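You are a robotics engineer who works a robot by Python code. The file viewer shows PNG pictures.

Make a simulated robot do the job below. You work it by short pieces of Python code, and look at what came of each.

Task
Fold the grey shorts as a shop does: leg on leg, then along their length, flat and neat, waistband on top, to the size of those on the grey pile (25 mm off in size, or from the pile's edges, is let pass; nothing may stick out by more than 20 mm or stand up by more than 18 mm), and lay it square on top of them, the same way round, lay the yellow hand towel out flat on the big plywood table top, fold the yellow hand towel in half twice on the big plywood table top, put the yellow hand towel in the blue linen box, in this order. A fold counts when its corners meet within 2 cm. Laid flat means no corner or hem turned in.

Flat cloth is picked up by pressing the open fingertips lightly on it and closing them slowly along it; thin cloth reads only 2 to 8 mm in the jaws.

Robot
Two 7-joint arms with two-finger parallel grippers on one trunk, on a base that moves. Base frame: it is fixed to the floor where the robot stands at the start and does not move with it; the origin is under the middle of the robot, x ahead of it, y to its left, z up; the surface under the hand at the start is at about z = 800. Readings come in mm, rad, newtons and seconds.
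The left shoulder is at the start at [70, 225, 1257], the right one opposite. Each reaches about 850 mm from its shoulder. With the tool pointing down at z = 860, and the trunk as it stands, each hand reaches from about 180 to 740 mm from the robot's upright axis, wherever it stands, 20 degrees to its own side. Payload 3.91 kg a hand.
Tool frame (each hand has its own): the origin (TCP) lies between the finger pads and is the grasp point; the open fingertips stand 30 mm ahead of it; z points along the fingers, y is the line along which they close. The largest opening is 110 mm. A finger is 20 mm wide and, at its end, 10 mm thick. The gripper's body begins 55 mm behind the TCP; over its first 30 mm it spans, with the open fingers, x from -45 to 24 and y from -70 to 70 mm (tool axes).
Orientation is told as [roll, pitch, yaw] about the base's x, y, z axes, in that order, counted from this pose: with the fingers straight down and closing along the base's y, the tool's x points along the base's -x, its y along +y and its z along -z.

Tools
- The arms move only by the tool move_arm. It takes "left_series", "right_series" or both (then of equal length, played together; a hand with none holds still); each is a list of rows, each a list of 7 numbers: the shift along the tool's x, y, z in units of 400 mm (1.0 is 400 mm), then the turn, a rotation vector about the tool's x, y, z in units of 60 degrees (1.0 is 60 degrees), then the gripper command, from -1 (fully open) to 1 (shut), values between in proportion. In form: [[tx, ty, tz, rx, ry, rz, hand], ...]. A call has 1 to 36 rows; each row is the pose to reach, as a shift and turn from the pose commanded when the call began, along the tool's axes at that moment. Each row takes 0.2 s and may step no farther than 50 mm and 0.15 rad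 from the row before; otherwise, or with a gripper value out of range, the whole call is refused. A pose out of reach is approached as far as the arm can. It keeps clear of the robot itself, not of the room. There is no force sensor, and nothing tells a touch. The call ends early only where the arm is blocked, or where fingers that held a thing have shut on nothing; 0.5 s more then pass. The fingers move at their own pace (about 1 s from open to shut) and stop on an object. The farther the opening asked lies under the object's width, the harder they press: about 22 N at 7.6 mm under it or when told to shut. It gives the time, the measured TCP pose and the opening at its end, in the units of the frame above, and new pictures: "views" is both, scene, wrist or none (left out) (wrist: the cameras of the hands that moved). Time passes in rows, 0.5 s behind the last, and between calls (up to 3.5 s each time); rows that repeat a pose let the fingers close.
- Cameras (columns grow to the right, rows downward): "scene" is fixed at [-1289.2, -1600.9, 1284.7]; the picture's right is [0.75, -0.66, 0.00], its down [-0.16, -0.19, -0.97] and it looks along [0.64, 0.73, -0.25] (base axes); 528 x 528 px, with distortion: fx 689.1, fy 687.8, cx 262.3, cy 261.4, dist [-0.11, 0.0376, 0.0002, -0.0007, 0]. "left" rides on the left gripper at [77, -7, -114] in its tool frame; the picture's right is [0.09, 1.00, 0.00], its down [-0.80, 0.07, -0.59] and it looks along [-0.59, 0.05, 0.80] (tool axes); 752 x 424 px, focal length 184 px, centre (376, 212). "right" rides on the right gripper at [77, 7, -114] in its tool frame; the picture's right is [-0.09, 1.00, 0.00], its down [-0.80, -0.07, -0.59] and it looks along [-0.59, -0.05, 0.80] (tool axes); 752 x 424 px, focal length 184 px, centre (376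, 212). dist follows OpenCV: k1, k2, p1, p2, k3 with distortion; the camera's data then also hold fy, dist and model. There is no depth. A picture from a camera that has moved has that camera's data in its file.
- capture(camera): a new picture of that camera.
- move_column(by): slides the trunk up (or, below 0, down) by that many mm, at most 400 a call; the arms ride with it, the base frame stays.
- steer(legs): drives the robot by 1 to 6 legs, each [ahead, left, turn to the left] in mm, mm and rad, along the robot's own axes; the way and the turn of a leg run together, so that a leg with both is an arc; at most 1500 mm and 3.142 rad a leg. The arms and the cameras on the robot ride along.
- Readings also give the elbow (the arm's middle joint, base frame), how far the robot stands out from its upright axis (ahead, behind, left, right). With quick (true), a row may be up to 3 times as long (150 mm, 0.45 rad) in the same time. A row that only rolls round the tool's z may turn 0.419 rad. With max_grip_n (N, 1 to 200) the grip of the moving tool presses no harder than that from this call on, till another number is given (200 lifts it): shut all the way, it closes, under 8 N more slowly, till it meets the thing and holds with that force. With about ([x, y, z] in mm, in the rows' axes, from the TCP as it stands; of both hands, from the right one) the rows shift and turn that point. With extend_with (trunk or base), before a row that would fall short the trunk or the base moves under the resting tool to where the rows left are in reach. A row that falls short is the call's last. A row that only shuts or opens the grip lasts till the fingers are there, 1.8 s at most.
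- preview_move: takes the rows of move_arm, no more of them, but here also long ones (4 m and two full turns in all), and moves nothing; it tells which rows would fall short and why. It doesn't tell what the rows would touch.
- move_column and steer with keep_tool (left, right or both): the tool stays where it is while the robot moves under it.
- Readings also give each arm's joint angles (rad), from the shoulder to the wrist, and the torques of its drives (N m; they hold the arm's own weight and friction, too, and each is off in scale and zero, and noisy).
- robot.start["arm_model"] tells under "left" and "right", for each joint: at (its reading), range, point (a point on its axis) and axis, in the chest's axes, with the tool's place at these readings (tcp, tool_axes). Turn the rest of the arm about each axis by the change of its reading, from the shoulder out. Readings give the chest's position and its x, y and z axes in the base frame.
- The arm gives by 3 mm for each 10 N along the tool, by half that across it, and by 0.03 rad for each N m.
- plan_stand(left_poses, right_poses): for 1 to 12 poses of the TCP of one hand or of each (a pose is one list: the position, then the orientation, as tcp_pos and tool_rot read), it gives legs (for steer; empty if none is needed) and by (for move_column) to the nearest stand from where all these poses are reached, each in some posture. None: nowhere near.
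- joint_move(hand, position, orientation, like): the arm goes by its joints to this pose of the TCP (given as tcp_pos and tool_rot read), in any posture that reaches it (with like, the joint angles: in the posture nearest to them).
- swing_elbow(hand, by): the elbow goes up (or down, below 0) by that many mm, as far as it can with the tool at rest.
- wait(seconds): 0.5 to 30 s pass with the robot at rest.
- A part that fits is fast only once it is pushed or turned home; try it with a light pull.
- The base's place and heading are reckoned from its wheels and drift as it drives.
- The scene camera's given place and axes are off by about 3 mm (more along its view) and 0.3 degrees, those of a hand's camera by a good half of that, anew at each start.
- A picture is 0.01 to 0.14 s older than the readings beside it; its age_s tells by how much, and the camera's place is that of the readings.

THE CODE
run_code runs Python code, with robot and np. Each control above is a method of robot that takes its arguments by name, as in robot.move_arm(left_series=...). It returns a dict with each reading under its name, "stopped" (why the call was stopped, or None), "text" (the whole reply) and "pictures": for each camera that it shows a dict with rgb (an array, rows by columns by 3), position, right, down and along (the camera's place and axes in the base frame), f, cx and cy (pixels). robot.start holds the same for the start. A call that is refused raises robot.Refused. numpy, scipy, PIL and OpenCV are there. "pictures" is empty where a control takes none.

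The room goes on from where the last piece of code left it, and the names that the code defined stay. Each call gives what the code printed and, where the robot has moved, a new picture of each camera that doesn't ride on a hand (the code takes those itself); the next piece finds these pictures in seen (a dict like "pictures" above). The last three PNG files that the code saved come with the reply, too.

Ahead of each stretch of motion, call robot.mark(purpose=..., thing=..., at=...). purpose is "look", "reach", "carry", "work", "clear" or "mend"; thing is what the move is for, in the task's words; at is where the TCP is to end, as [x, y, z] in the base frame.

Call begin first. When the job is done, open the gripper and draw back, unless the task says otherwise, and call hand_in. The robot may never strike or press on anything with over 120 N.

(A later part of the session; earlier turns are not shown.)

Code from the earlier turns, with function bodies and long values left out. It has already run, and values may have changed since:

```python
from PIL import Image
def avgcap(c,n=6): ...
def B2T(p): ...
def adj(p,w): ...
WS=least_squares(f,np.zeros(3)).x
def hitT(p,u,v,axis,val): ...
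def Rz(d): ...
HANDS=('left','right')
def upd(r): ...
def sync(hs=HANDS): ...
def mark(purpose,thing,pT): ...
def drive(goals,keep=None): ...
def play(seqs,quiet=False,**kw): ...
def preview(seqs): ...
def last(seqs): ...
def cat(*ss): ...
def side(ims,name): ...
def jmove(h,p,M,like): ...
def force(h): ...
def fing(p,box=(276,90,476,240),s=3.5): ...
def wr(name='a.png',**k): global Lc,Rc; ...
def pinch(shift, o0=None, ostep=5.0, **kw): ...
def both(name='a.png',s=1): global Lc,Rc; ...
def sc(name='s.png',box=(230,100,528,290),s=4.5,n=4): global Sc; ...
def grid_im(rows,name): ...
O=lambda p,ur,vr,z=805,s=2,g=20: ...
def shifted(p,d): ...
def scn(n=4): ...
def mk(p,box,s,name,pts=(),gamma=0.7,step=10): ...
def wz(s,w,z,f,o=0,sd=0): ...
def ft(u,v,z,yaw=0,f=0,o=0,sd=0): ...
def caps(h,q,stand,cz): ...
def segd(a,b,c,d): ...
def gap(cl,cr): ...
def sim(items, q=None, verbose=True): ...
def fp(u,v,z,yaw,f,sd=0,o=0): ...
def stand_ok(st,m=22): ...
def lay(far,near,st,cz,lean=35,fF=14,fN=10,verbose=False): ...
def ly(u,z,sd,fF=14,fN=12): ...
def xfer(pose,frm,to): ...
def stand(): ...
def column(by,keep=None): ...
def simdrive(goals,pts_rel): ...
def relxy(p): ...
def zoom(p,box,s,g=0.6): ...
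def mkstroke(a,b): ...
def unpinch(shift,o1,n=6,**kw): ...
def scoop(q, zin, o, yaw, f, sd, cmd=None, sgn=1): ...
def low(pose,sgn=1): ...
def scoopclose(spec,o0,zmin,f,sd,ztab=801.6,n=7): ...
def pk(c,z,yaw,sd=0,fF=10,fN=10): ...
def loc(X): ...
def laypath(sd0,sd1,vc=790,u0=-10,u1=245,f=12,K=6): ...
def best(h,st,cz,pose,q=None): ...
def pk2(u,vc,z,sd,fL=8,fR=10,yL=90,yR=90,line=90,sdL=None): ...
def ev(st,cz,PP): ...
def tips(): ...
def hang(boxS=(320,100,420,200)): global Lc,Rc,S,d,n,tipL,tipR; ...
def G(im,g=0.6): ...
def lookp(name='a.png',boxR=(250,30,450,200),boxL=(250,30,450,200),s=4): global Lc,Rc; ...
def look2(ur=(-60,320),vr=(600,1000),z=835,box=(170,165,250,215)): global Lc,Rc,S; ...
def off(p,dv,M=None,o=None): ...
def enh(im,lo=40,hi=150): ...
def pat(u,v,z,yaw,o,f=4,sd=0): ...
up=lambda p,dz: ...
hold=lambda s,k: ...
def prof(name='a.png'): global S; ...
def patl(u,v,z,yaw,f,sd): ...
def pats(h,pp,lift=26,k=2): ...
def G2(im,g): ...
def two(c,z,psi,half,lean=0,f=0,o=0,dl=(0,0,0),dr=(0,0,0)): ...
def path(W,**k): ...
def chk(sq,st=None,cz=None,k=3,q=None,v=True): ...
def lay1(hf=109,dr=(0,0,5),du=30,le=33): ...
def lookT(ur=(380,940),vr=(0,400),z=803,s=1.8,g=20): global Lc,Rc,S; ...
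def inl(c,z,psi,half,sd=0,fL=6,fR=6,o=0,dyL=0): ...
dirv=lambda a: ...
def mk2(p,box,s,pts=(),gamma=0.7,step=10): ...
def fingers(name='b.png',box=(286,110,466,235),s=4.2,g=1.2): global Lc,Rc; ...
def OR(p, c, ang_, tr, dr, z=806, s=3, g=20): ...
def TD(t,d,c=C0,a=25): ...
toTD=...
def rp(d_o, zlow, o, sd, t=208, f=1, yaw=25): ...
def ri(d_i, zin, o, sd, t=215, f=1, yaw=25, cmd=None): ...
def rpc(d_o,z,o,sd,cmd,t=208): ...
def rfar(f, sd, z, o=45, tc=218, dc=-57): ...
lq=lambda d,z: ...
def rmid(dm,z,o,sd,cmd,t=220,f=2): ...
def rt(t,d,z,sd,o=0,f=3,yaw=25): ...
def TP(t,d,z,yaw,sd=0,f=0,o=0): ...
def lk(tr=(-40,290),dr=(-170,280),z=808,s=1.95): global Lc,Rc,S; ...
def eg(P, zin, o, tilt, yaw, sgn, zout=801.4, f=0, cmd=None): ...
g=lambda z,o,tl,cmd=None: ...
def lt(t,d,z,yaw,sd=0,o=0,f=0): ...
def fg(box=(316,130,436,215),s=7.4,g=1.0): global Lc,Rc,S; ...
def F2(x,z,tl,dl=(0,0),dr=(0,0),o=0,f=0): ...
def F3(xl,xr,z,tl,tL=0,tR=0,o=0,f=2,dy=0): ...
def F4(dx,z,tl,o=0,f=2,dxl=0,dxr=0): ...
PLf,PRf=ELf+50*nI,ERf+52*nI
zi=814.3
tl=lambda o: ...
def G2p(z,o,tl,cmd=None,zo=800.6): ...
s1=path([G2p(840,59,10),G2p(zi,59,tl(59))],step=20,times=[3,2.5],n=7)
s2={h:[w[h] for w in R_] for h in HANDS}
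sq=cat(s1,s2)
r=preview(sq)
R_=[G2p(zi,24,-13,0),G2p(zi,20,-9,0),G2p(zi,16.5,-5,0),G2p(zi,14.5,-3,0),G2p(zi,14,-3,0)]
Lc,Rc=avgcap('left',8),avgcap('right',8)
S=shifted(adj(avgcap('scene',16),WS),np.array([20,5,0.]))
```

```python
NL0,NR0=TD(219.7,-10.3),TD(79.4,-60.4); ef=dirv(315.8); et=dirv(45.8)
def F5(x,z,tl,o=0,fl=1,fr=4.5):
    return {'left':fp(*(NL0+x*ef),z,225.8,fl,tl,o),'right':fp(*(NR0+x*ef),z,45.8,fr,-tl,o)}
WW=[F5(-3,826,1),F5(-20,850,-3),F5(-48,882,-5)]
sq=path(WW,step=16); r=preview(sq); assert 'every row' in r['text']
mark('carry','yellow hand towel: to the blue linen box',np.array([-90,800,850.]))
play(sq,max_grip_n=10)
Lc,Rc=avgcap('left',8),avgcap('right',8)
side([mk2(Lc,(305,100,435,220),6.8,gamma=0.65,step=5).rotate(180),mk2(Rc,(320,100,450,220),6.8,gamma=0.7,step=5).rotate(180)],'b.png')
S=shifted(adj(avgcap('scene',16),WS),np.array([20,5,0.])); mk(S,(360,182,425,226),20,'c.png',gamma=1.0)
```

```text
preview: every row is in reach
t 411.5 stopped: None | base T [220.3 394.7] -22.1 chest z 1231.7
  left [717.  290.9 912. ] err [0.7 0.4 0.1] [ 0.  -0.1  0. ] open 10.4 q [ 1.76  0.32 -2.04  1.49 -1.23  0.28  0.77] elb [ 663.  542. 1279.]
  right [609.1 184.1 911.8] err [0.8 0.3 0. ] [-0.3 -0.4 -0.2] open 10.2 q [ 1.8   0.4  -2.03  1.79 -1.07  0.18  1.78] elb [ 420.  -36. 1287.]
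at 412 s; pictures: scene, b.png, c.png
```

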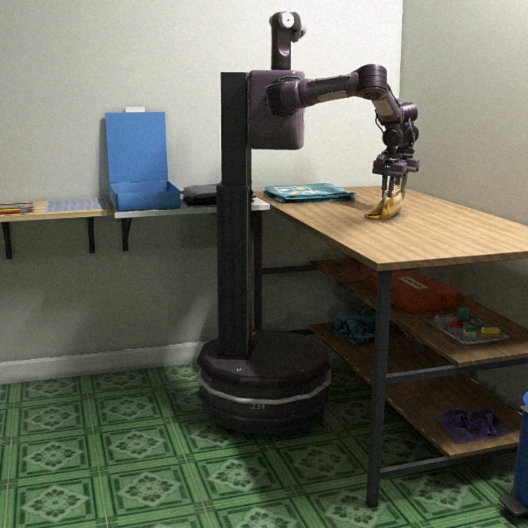

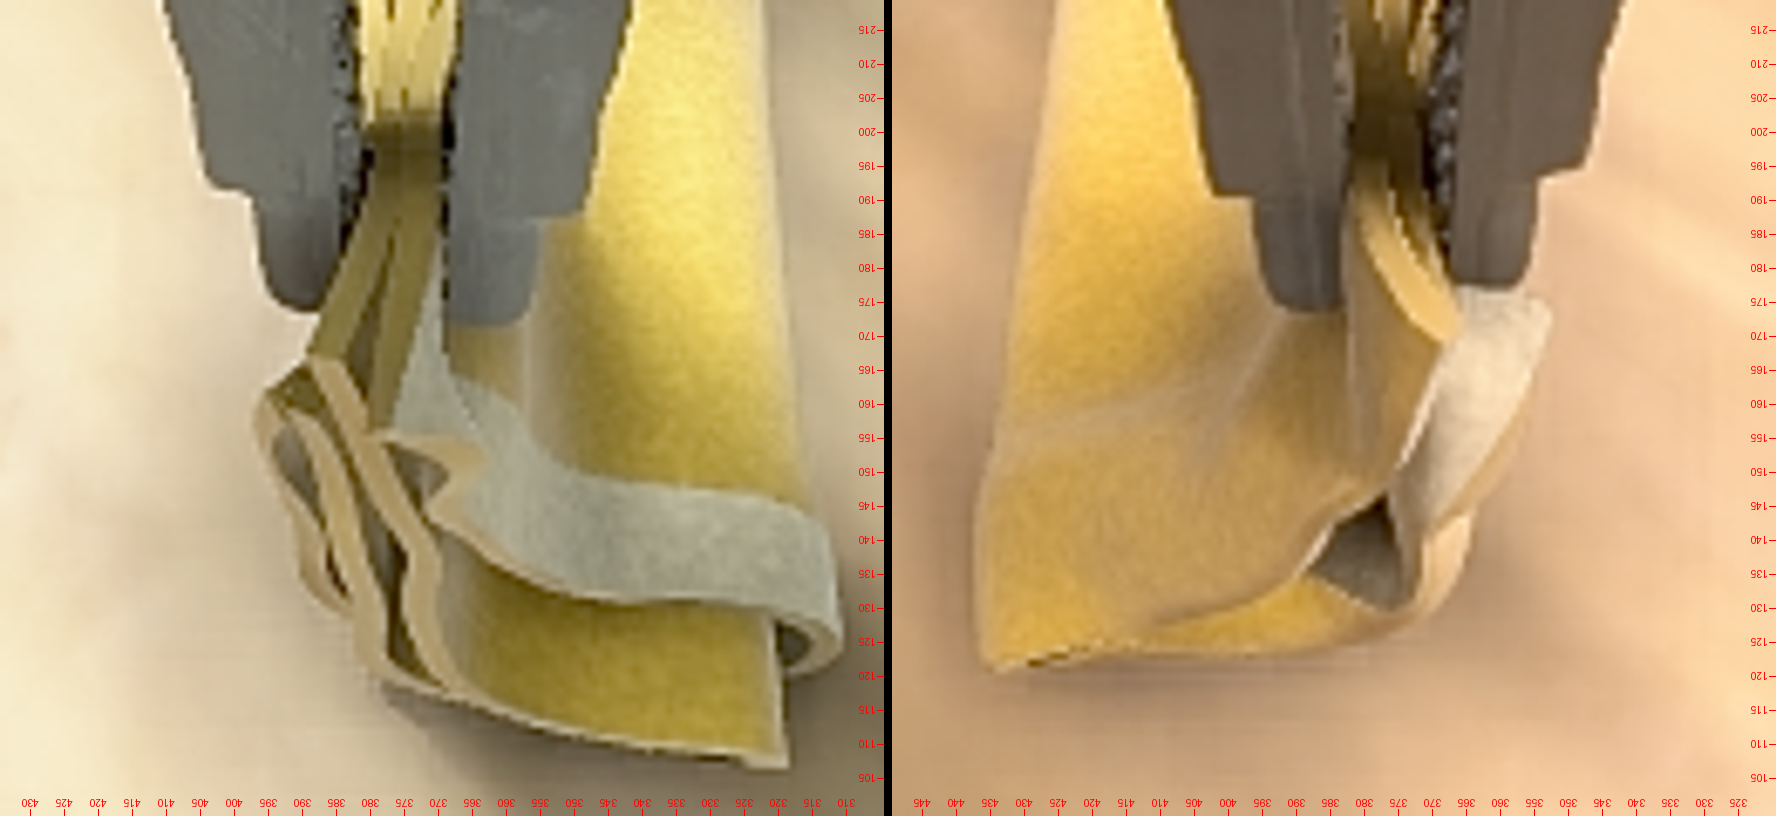

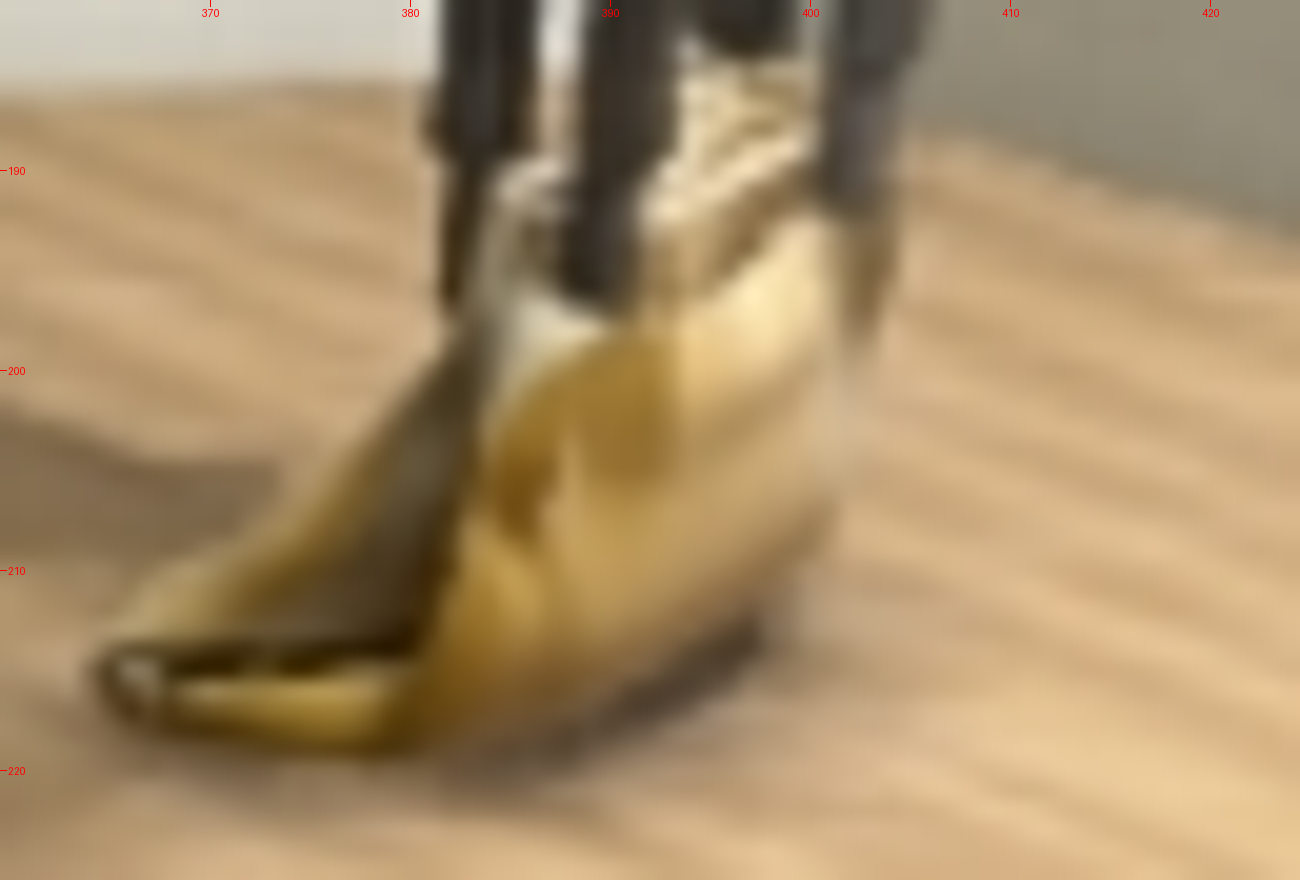

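```python
WW=[F5(-75,915,-4,fl=2,fr=4),F5(-95,950,-1,fl=3,fr=3),F5(-100,985,0,fl=3,fr=3)]
sq=path(WW,step=16); r=preview(sq); assert 'every row' in r['text']
play(sq,max_grip_n=10)
Lc,Rc=avgcap('left',8),avgcap('right',8)
side([mk2(Lc,(305,90,435,220),6.8,gamma=0.65,step=5).rotate(180),mk2(Rc,(320,90,450,220),6.8,gamma=0.7,step=5).rotate(180)],'b.png')
S=shifted(adj(avgcap('scene',16),WS),np.array([20,5,0.])); mk(S,(345,155,415,220),15,'c.png',gamma=1.0)
```

```text
preview: every row is in reach
t 414.7 stopped: None | base T [220.3 394.7] -22.1 chest z 1232.0
  left [ 677.7  329.1 1014.5] err [-0.2 -0.3 -0.5] [0.2 0.1 0.1] open 10.3 q [ 2.04  0.56 -1.99  1.89 -1.25  0.35  0.93] elb [ 644.  621. 1344.]
  right [ 568.5  223.2 1014.6] err [-1.2  0.8 -0.4] [ 0.1 -0.1 -0.2] open 10.2 q [ 2.    0.39 -1.85  2.03 -1.25  0.28  2.04] elb [ 407.  -26. 1345.]
at 415 s; pictures: scene, b.png, c.png
```

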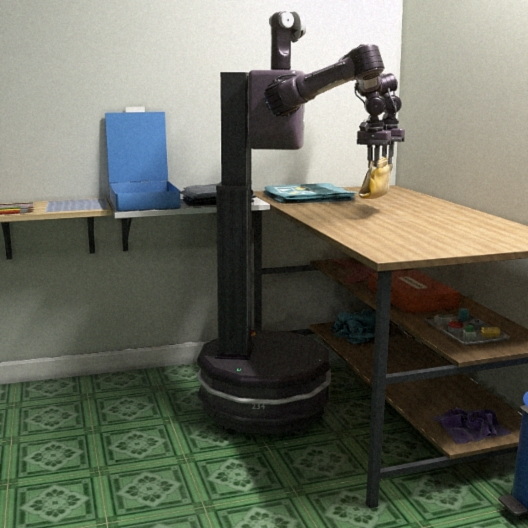

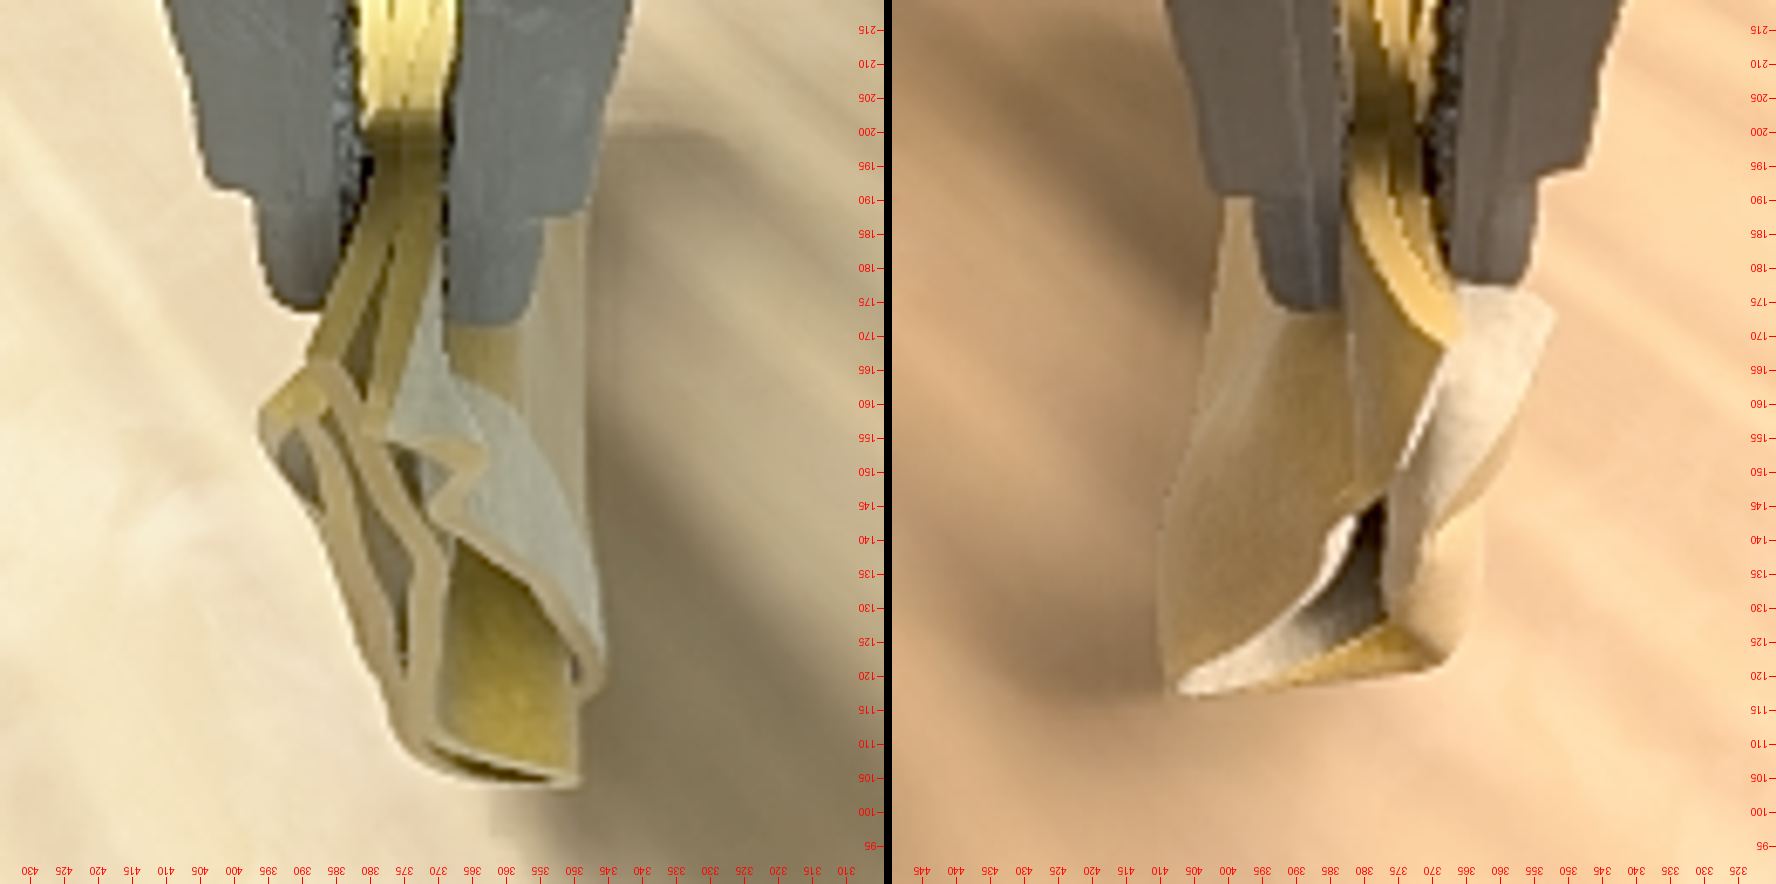

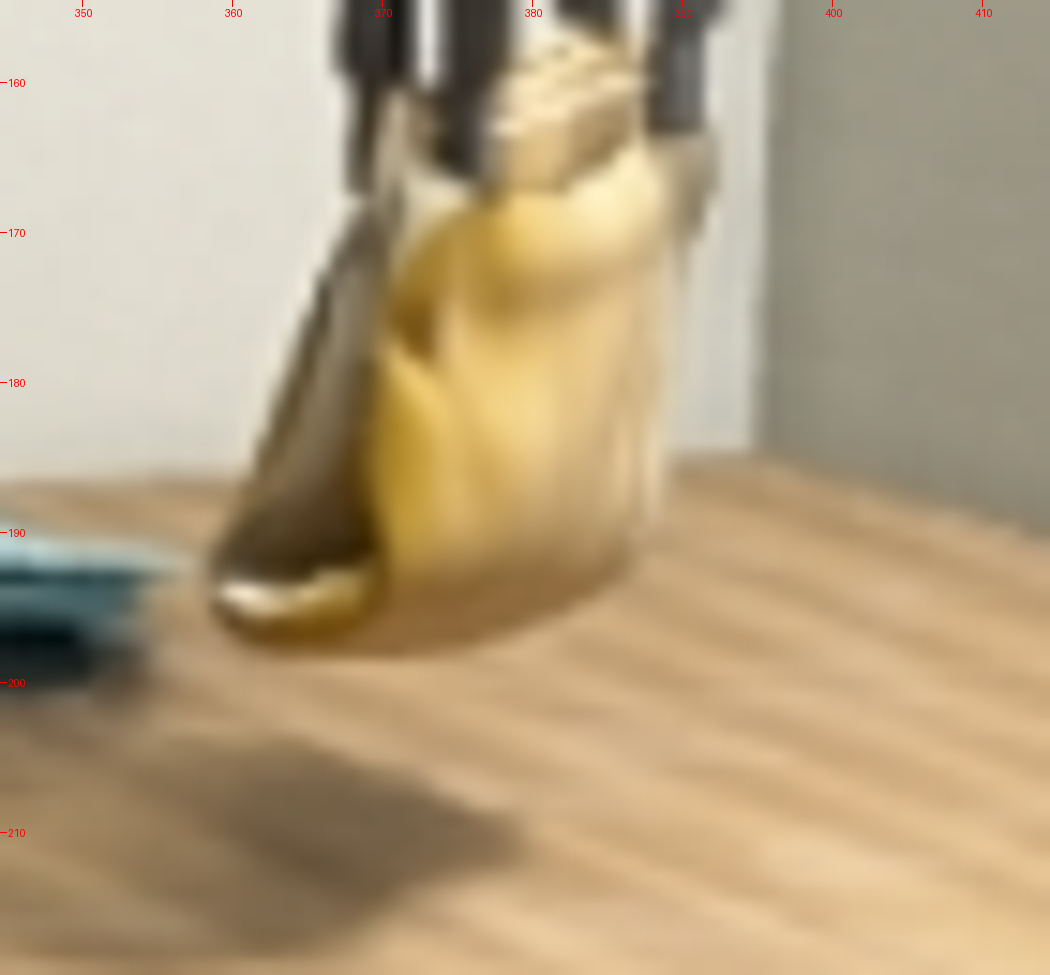

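```python
HALF=np.linalg.norm(NL0-NR0)/2; psi0=np.degrees(np.arctan2(*(NL0-NR0)[::-1])); print(HALF,psi0)
def C6(c,psi,z,tl=0,o=0,f=3,half=None):
    d=dirv(psi)*(HALF if half is None else half); c=np.array(c,float)
    return {'left':fp(*(c+d),z,psi+180+(45.8-psi0),f,tl,o),'right':fp(*(c-d),z,psi+(45.8-psi0),f,-tl,o)}
S0=stand(); BS=(-166,330,90)
def relc(st,a,b): return np.array(st[:2])+Rz(st[2])[:2,:2]@np.array([a,b])
carry=C6(relc(S0,385,0),S0[2]+90,1045)
sq=path([carry],step=25); print(len(sq['left'])); r=preview(sq); res=chk(sq,k=3); print(res[:3]); qc=res[3]
goals=[(60,300,25),BS]
simdrive(goals,[np.array([385,75]),np.array([385,-75])])
# arms along the drive
def along(goals):
    u,v,hd=stand(); p=np.array([u,v]); a=np.radians(hd); out=[]
    for gu,gv,gh in goals:
        d=Rz(-np.degrees(a))[:2,:2]@(np.array([gu,gv])-p); da=np.radians(gh)-a
        if abs(da)>1e-3: s,c=np.sin(da)/da,(1-np.cos(da))/da; d=np.linalg.solve(np.array([[s,-c],[c,s]]),d)
        for k in range(8):
            p=p+Rz(np.degrees(a+da/16))[:2,:2]@d/8; a+=da/8; out.append((p[0],p[1],np.degrees(a)))
    return out
for gs in (goals,[BS]):
    print([round(max(max(a[1],b[1])+rr for h in HANDS for a,b,rr in caps(h,qc[h],st,1232))) for st in along(gs)])
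simdrive([BS],[np.array([385,75]),np.array([385,-75])])
lay=[C6((-166,715),180,1045),C6((-166,690),180,960),C6((-166,740),180,890,-5),C6((-166,800),180,825,0),C6((-166,830),180,825,0,70)]
print(sim([(BS,1232,p) for p in lay],qc)[:3])
```

```text
74.48842191911437 44.65123699075417
5
preview: every row is in reach
   l [ 2.2  0.5 -2.2  1.9 -1.1  0.5  1. ] 0.37 r [ 2.2  0.3 -2.1  2.  -1.   0.4  2. ] 0.45 gap 59 wall 310
   l [ 2.3  0.5 -2.1  2.1 -1.1  0.5  1.5] 0.39 r [ 2.3  0.4 -2.1  2.1 -1.1  0.5  1.7] 0.41 gap 59 wall 304
   l [ 2.4  0.5 -2.1  2.1 -1.1  0.6  1.6] 0.39 r [ 2.4  0.5 -2.1  2.1 -1.1  0.6  1.6] 0.4 gap 60 wall 303
(np.float64(0.37), 59, 303)
[197. 391.] -16 True [[587.0, 355.0], [545.0, 211.0]]
[174. 384.] -10 True [[566.0, 389.0], [539.0, 241.0]]
[151. 375.] -4 True [[541.0, 420.0], [529.0, 270.0]]
[130. 364.] 1 True [[513.0, 449.0], [517.0, 299.0]]
[110. 351.] 7 True [[483.0, 474.0], [502.0, 325.0]]
[ 92. 336.] 13 True [[449.0, 497.0], [484.0, 351.0]]
[ 75. 319.] 19 True [[414.0, 516.0], [463.0, 374.0]]
[ 60. 300.] 25 True [[377.0, 531.0], [441.0, 395.0]]
[ 36. 318.] 33 True [[317.0, 591.0], [399.0, 465.0]]
[  9. 332.] 41 True [[249.0, 642.0], [348.0, 529.0]]
[-19. 342.] 49 True [[174.0, 683.0], [288.0, 585.0]]
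[-49. 348.] 58 True [[95.0, 713.0], [221.0, 632.0]]
[-79. 350.] 66 True [[12.0, 731.0], [148.0, 670.0]]
[-109.  347.] 74 True [[-73.0, 738.0], [71.0, 696.0]]
[-138.  341.] 82 True [[-158.0, 732.0], [-9.0, 711.0]]
[-166.  330.] 90 True [[-241.0, 715.0], [-91.0, 715.0]]
[705, 733, 755, 772, 783, 788, 787, 780, 806, 820, 822, 810, 807, 816, 812, 796]
[792, 883, 938, 954, 931, 869, 849, 795]
[176. 431.] -8 True [[568.0, 451.0], [546.0, 303.0]]
[124. 456.] 6 True [[499.0, 570.0], [514.0, 421.0]]
[ 67. 468.] 20 True [[404.0, 669.0], [455.0, 528.0]]
[  9. 465.] 34 True [[287.0, 742.0], [371.0, 618.0]]
[-46. 449.] 48 True [[156.0, 785.0], [268.0, 685.0]]
[-96. 420.] 62 True [[19.0, 795.0], [151.0, 724.0]]
[-137.  379.] 76 True [[-116.0, 771.0], [29.0, 734.0]]
[-167.  330.] 90 True [[-242.0, 715.0], [-92.0, 715.0]]
   l [ 2.4  0.5 -2.1  2.1 -1.1  0.6  1.6] 0.39 r [ 2.4  0.5 -2.1  2.1 -1.1  0.6  1.6] 0.4 gap 60 wall 179
   l [ 2.1  0.5 -2.1  2.2 -1.   0.3  1.7] 0.33 r [ 2.1  0.5 -2.1  2.2 -1.   0.3  1.6] 0.34 gap 61 wall 204
   l [ 1.9  0.4 -2.1  1.9 -1.1  0.3  1.4] 0.41 r [ 1.9  0.4 -2.1  1.9 -1.1  0.3  1.4] 0.42 gap 61 wall 145
   l [ 1.6  0.4 -2.1  1.6 -1.1  0.1  1.2] 0.41 r [ 1.6  0.4 -2.1  1.6 -1.1  0.1  1.2] 0.41 gap 61 wall 95
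   l [ 1.6  0.3 -2.1  1.5 -1.1  0.1  1.2] 0.41 r [ 1.6  0.3 -2.1  1.5 -1.1  0.2  1.1] 0.41 gap 61 wall 65
(np.float64(0.33), 60, 65)
at 415 s; pictures: scene
```

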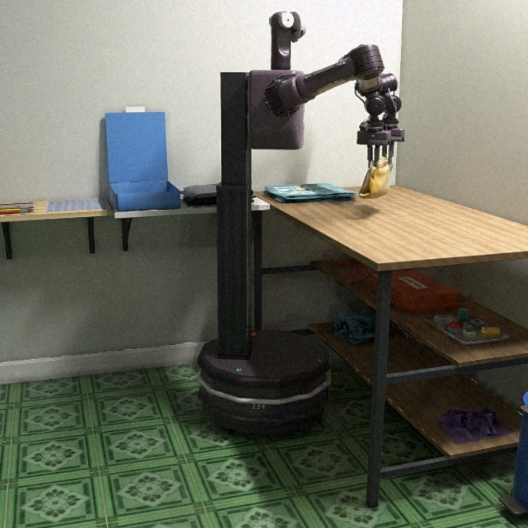

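```python
mark('carry','yellow hand towel: to the blue linen box',np.array([-241,715,1075.]))
sq=path([carry],step=16); play(sq,max_grip_n=10)
drive(goals)
Lc,Rc=avgcap('left',8),avgcap('right',8)
side([Image.fromarray(Lc['rgb']).rotate(180),Image.fromarray(Rc['rgb']).rotate(180)],'b.png')
side([G2(O(Lc,(-340,0),(580,980),z=868,s=2.2),1.0),G2(O(Rc,(-340,0),(580,980),z=868,s=2.2),1.0)],'a.png')
S=avgcap('scene',10); mk(S,(85,95,235,225),7,'c.png',gamma=1.0)
```

```text
t 417.3 stopped: None | base T [220.3 394.7] -22.1 chest z 1232.0
  left [ 605.5  319.2 1074.2] err [-0.  -0.8 -0.8] [0.2 0.3 0.1] open 10.2 q [ 2.22  0.53 -1.9   2.1  -1.25  0.49  1.59] elb [ 620.  622. 1389.]
  right [ 546.5  179.5 1074.6] err [-1.7  0.5 -0.4] [ 0.  -0.1 -0.2] open 10.1 q [ 2.22  0.55 -1.89  2.12 -1.25  0.48  1.56] elb [ 346.  -51. 1388.]
[[-167.29517725781787, -93.24656203405155, 0.8229065850398867], [-101.48315655576015, 218.24191363122753, 1.1344640137963142]]
t 422.9 stopped: None | base T [-174.1  325.2] 88.3 chest z 1232.0
  left [-233.9  717.2 1074.3] err [ 0.7  0.3 -0.8] [-0.4  0.1  0.1] open 9.5 q [ 2.22  0.53 -1.9   2.1  -1.25  0.48  1.59] elb [-524.  626. 1389.]
  right [ -82.6  710.4 1074.2] err [ 0.2 -1.8 -0.4] [ 0.1  0.1 -0.2] open 10.2 q [ 2.22  0.55 -1.89  2.12 -1.25  0.48  1.56] elb [ 202.  603. 1388.]
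at 423 s; pictures: scene, b.png, a.png, c.png
```

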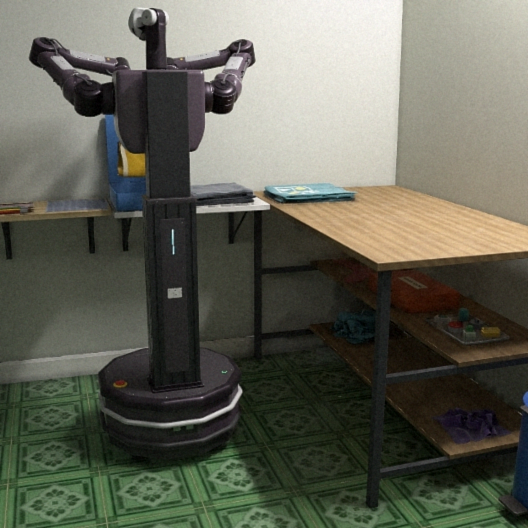

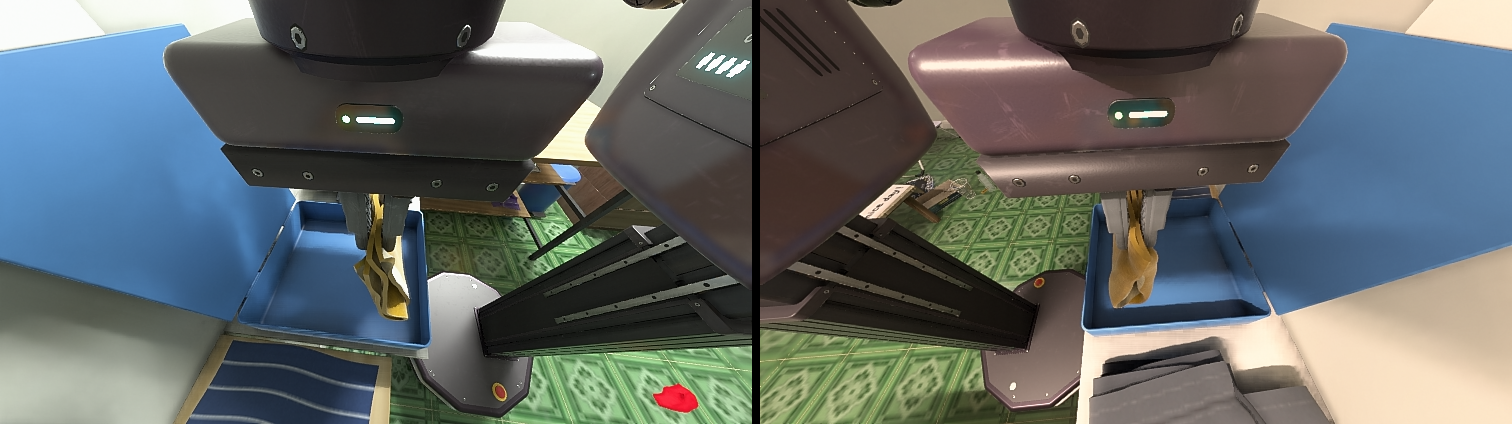

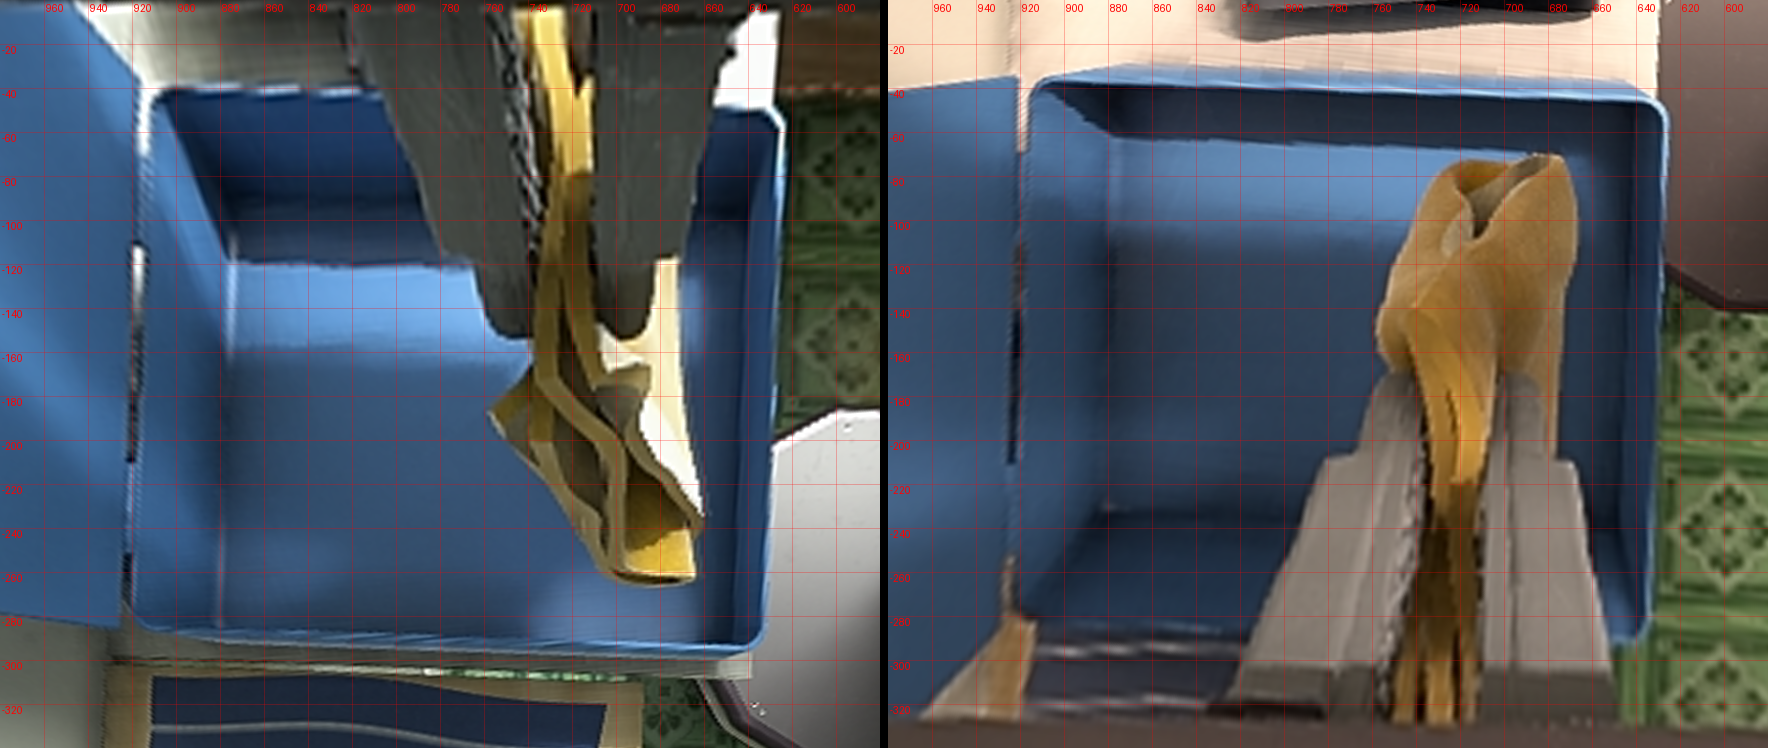

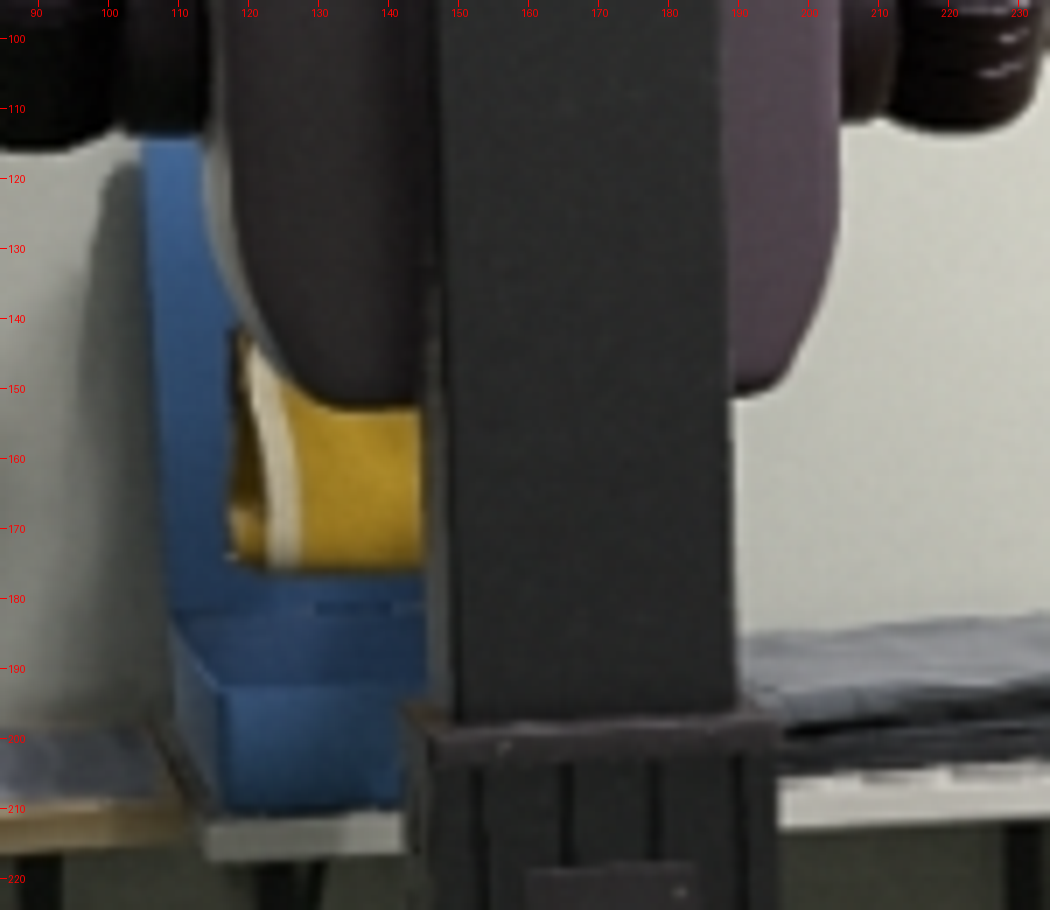

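```python
sync()
def B6(u,v,z,tl=0,o=0): return C6((u,v),178.3,z,tl,o)
WW=[B6(-161,712,990),B6(-162,712,940),B6(-162.5,722,912,-2),B6(-163,748,880,-5),B6(-163.5,773,850,-7),B6(-163.5,786,832,-8)]
sq=path(WW,step=20); r=preview(sq); assert 'every row' in r['text']; print(chk(sq,k=2,v=False)[:3],len(sq['left']))
mark('carry','yellow hand towel: into the blue linen box',WW[-1]['left'][0])
play(sq,max_grip_n=10)
def bx(z=815):
    global Lc,Rc
    Lc,Rc=avgcap('left',8),avgcap('right',8)
    side([G2(O(Lc,(-320,-20),(620,930),z=z,s=2.8,g=10),0.9),G2(O(Rc,(-320,-20),(620,930),z=z,s=2.8,g=10),0.9)],'a.png')
    side([mk2(Lc,(226,70,486,230),3.4,gamma=0.7).rotate(180),mk2(Rc,(266,70,526,230),3.4,gamma=0.7).rotate(180)],'b.png')
bx()
```

```text
preview: every row is in reach
(np.float64(0.4), 60, 91) 15
t 427.4 stopped: None | base T [-174.2  325.2] 88.3 chest z 1232.2
  left [-240.1  793.5  862.1] err [-0.6  1.1  0.4] [ 0.4  0.  -0.2] open 9.5 q [ 1.75  0.32 -2.19  1.6  -0.99  0.3   1.29] elb [-467.  694. 1274.]
  right [-88.1 788.2 861.6] err [-0.7  0.3 -0.1] [ 0.2 -0.3 -0. ] open 10.2 q [ 1.75  0.29 -2.18  1.57 -1.    0.31  1.27] elb [ 132.  679. 1273.]
at 427 s; pictures: scene, a.png, b.png
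```

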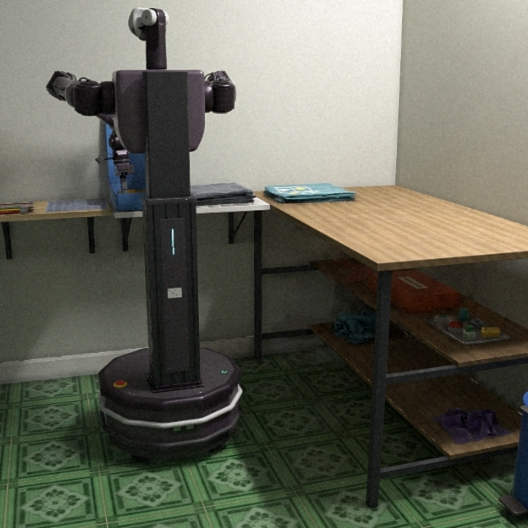

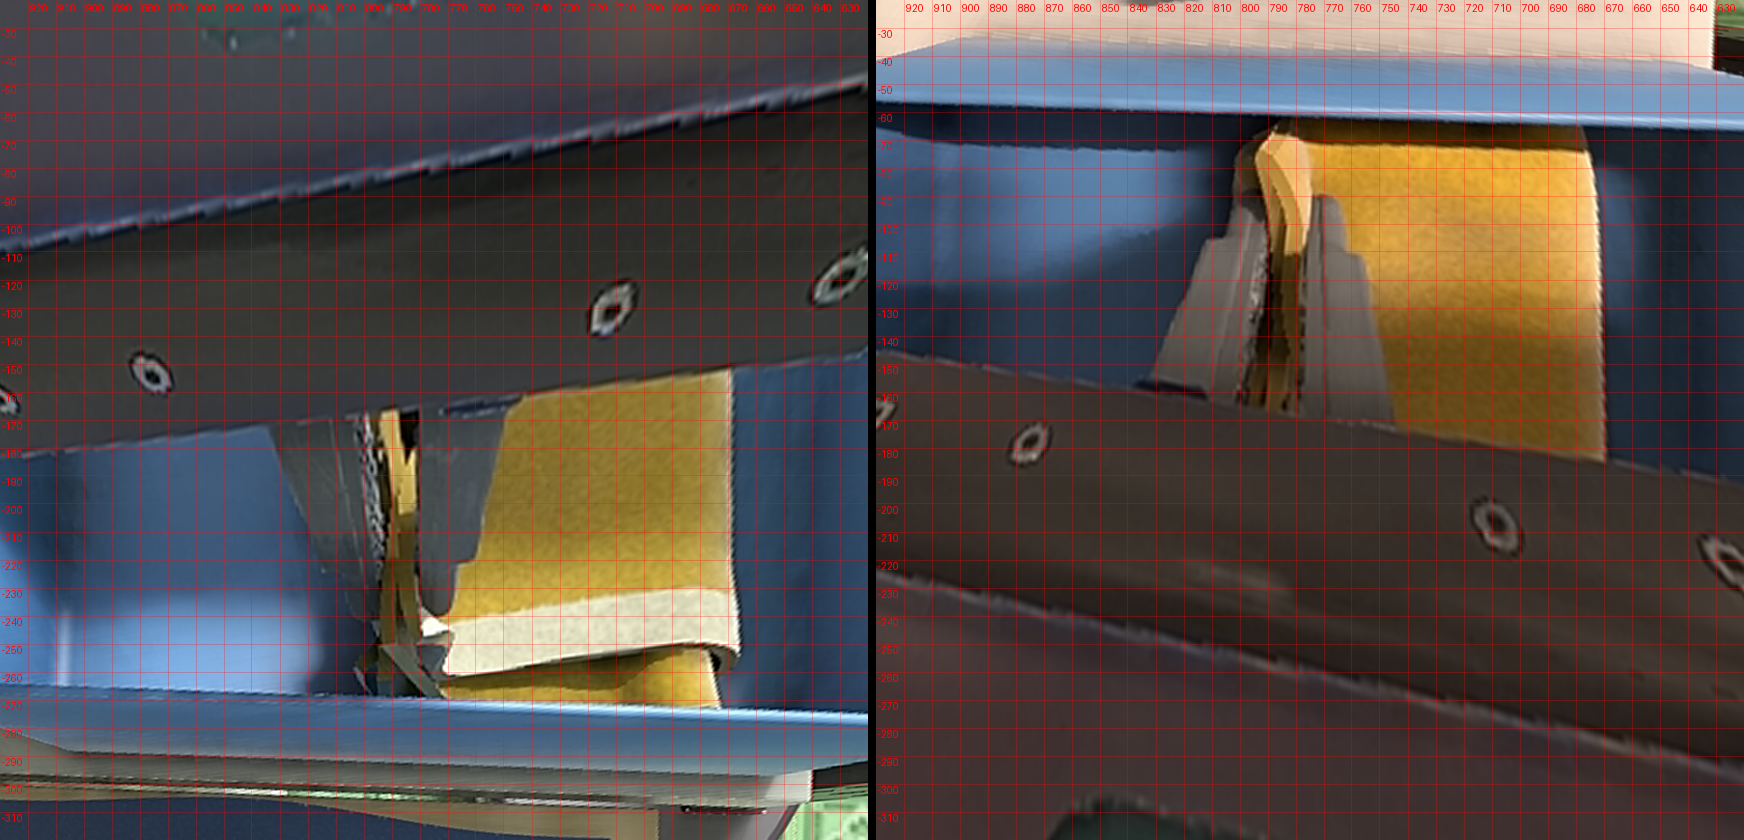

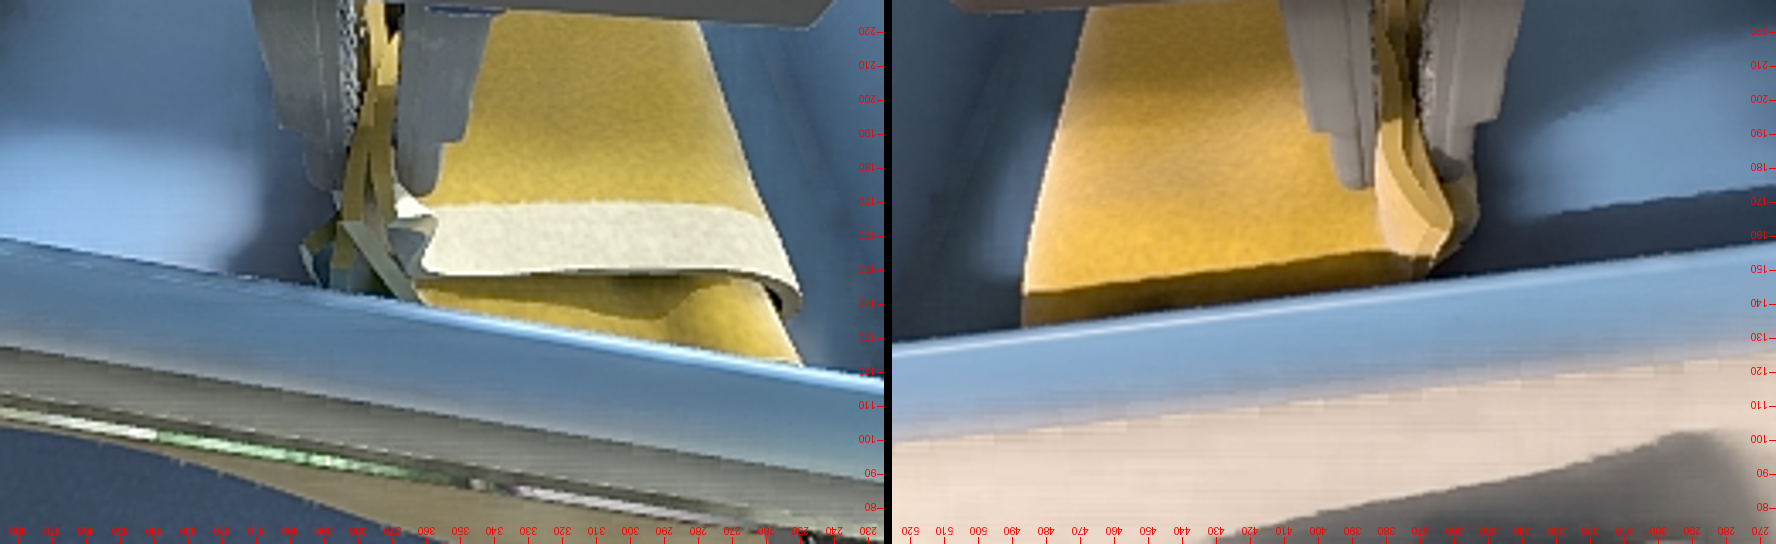

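```python
u_=-163.5
R_=[B6(u_,789,828,-8),B6(u_,791,827,-8,20),B6(u_,794,827,-7,32),B6(u_,800,827.5,-6,44),B6(u_,806,828,-5,56),B6(u_,812,829,-4,64),B6(u_,817,831,-3,64),B6(u_,820,836,-2,64)]
s1={h:[w[h] for w in R_] for h in HANDS}
s2=path([B6(u_,820,862,-1,64),C6((u_,805),178.3,905,0,70,half=HALF-8)],start=last(s1),step=25)
sq=cat(s1,s2); r=preview(sq); assert 'every row' in r['text']; print(chk(sq,k=1,v=False)[:3])
mark('clear','yellow hand towel',sq['left'][-1][0])
play(sq); bx(818)
```

```text
preview: every row is in reach
(np.float64(0.39), 45, 69)
t 431.0 stopped: None | base T [-174.2  325.2] 88.3 chest z 1231.9
  left [-232.7  807.2  935.1] err [-1.1  0.2  0.1] [-0.1  0.  -0.2] open 70.0 q [ 1.92  0.37 -2.12  1.73 -1.05  0.26  1.36] elb [-481.  679. 1319.]
  right [-96.1 803.5 934.8] err [-0.6  0.5 -0.2] [-0.2 -0.1 -0. ] open 69.8 q [ 1.91  0.34 -2.12  1.71 -1.05  0.27  1.34] elb [ 146.  665. 1318.]
at 431 s; pictures: scene, a.png, b.png
```

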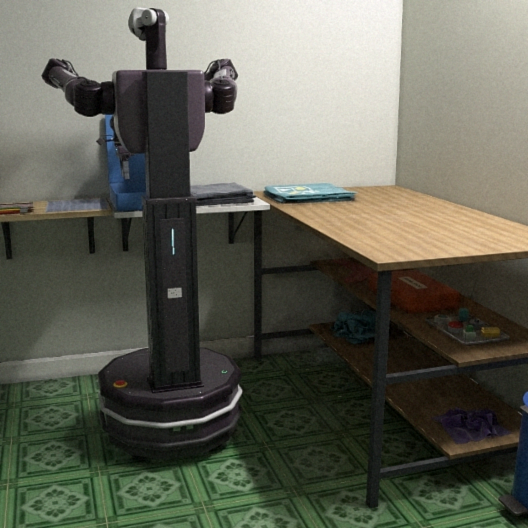

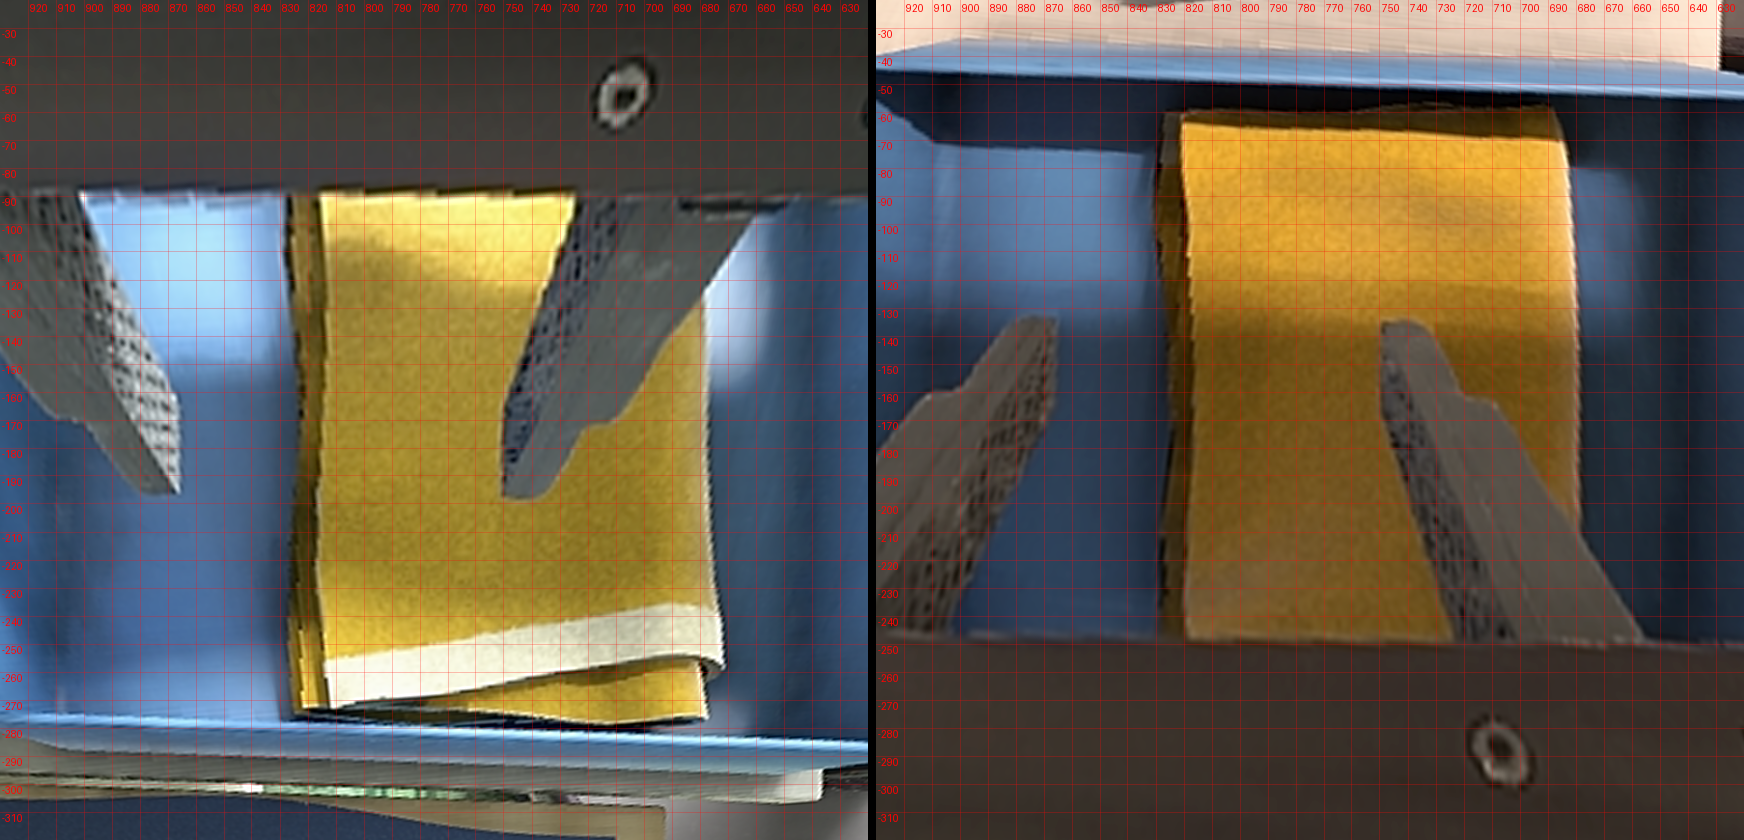

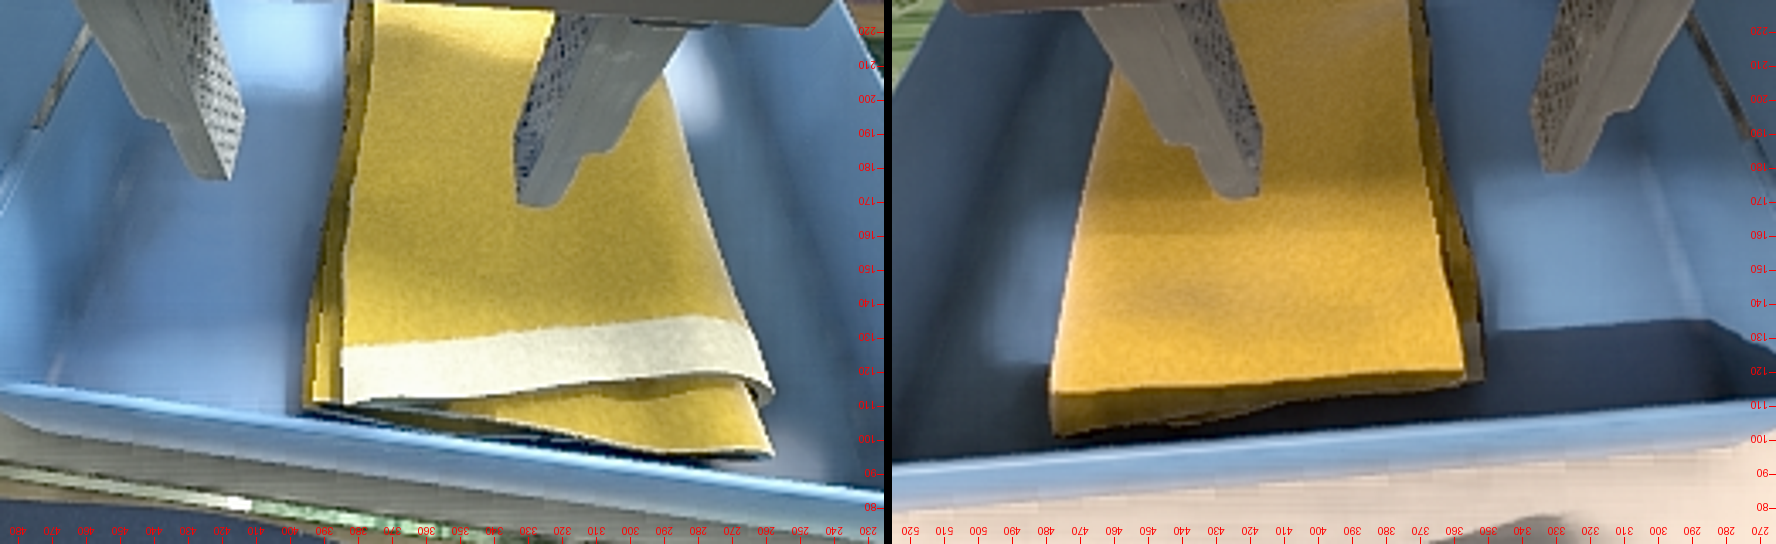

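```python
Lc,Rc=avgcap('left',24),avgcap('right',24)
side([mk2(Lc,(340,92,420,142),11,gamma=0.55,step=5).rotate(180),mk2(Rc,(335,100,415,150),11,gamma=0.45,step=5).rotate(180)],'b.png')
side([mk2(Lc,(245,85,410,135),10,gamma=0.5,step=5).rotate(180)],'a.png')
print('camL',B2T(Lc['position']).round(0),'camR',B2T(Rc['position']).round(0))
for n,px,z in [('LL',(383.5,111),824),('TL',(392.5,110.5),819),('TR',(395.5,109),814)]: print(n,hitT(Lc,*px,2,z).round(1))
for n,px,z in [('upper',(357,117),826),('base',(351,117),816)]: print(n,hitT(Rc,*px,2,z).round(1))
```

```text
camL [-315.  801. 1045.] camR [ -14.  796. 1046.]
LL [-273.6  810.5  824. ]
TL [-273.9  820.5  819. ]
TR [-274.7  824.   814. ]
upper [-58.3 819.5 826. ]
base [-59.7 827.3 816. ]
at 431 s; pictures: b.png, a.png
```

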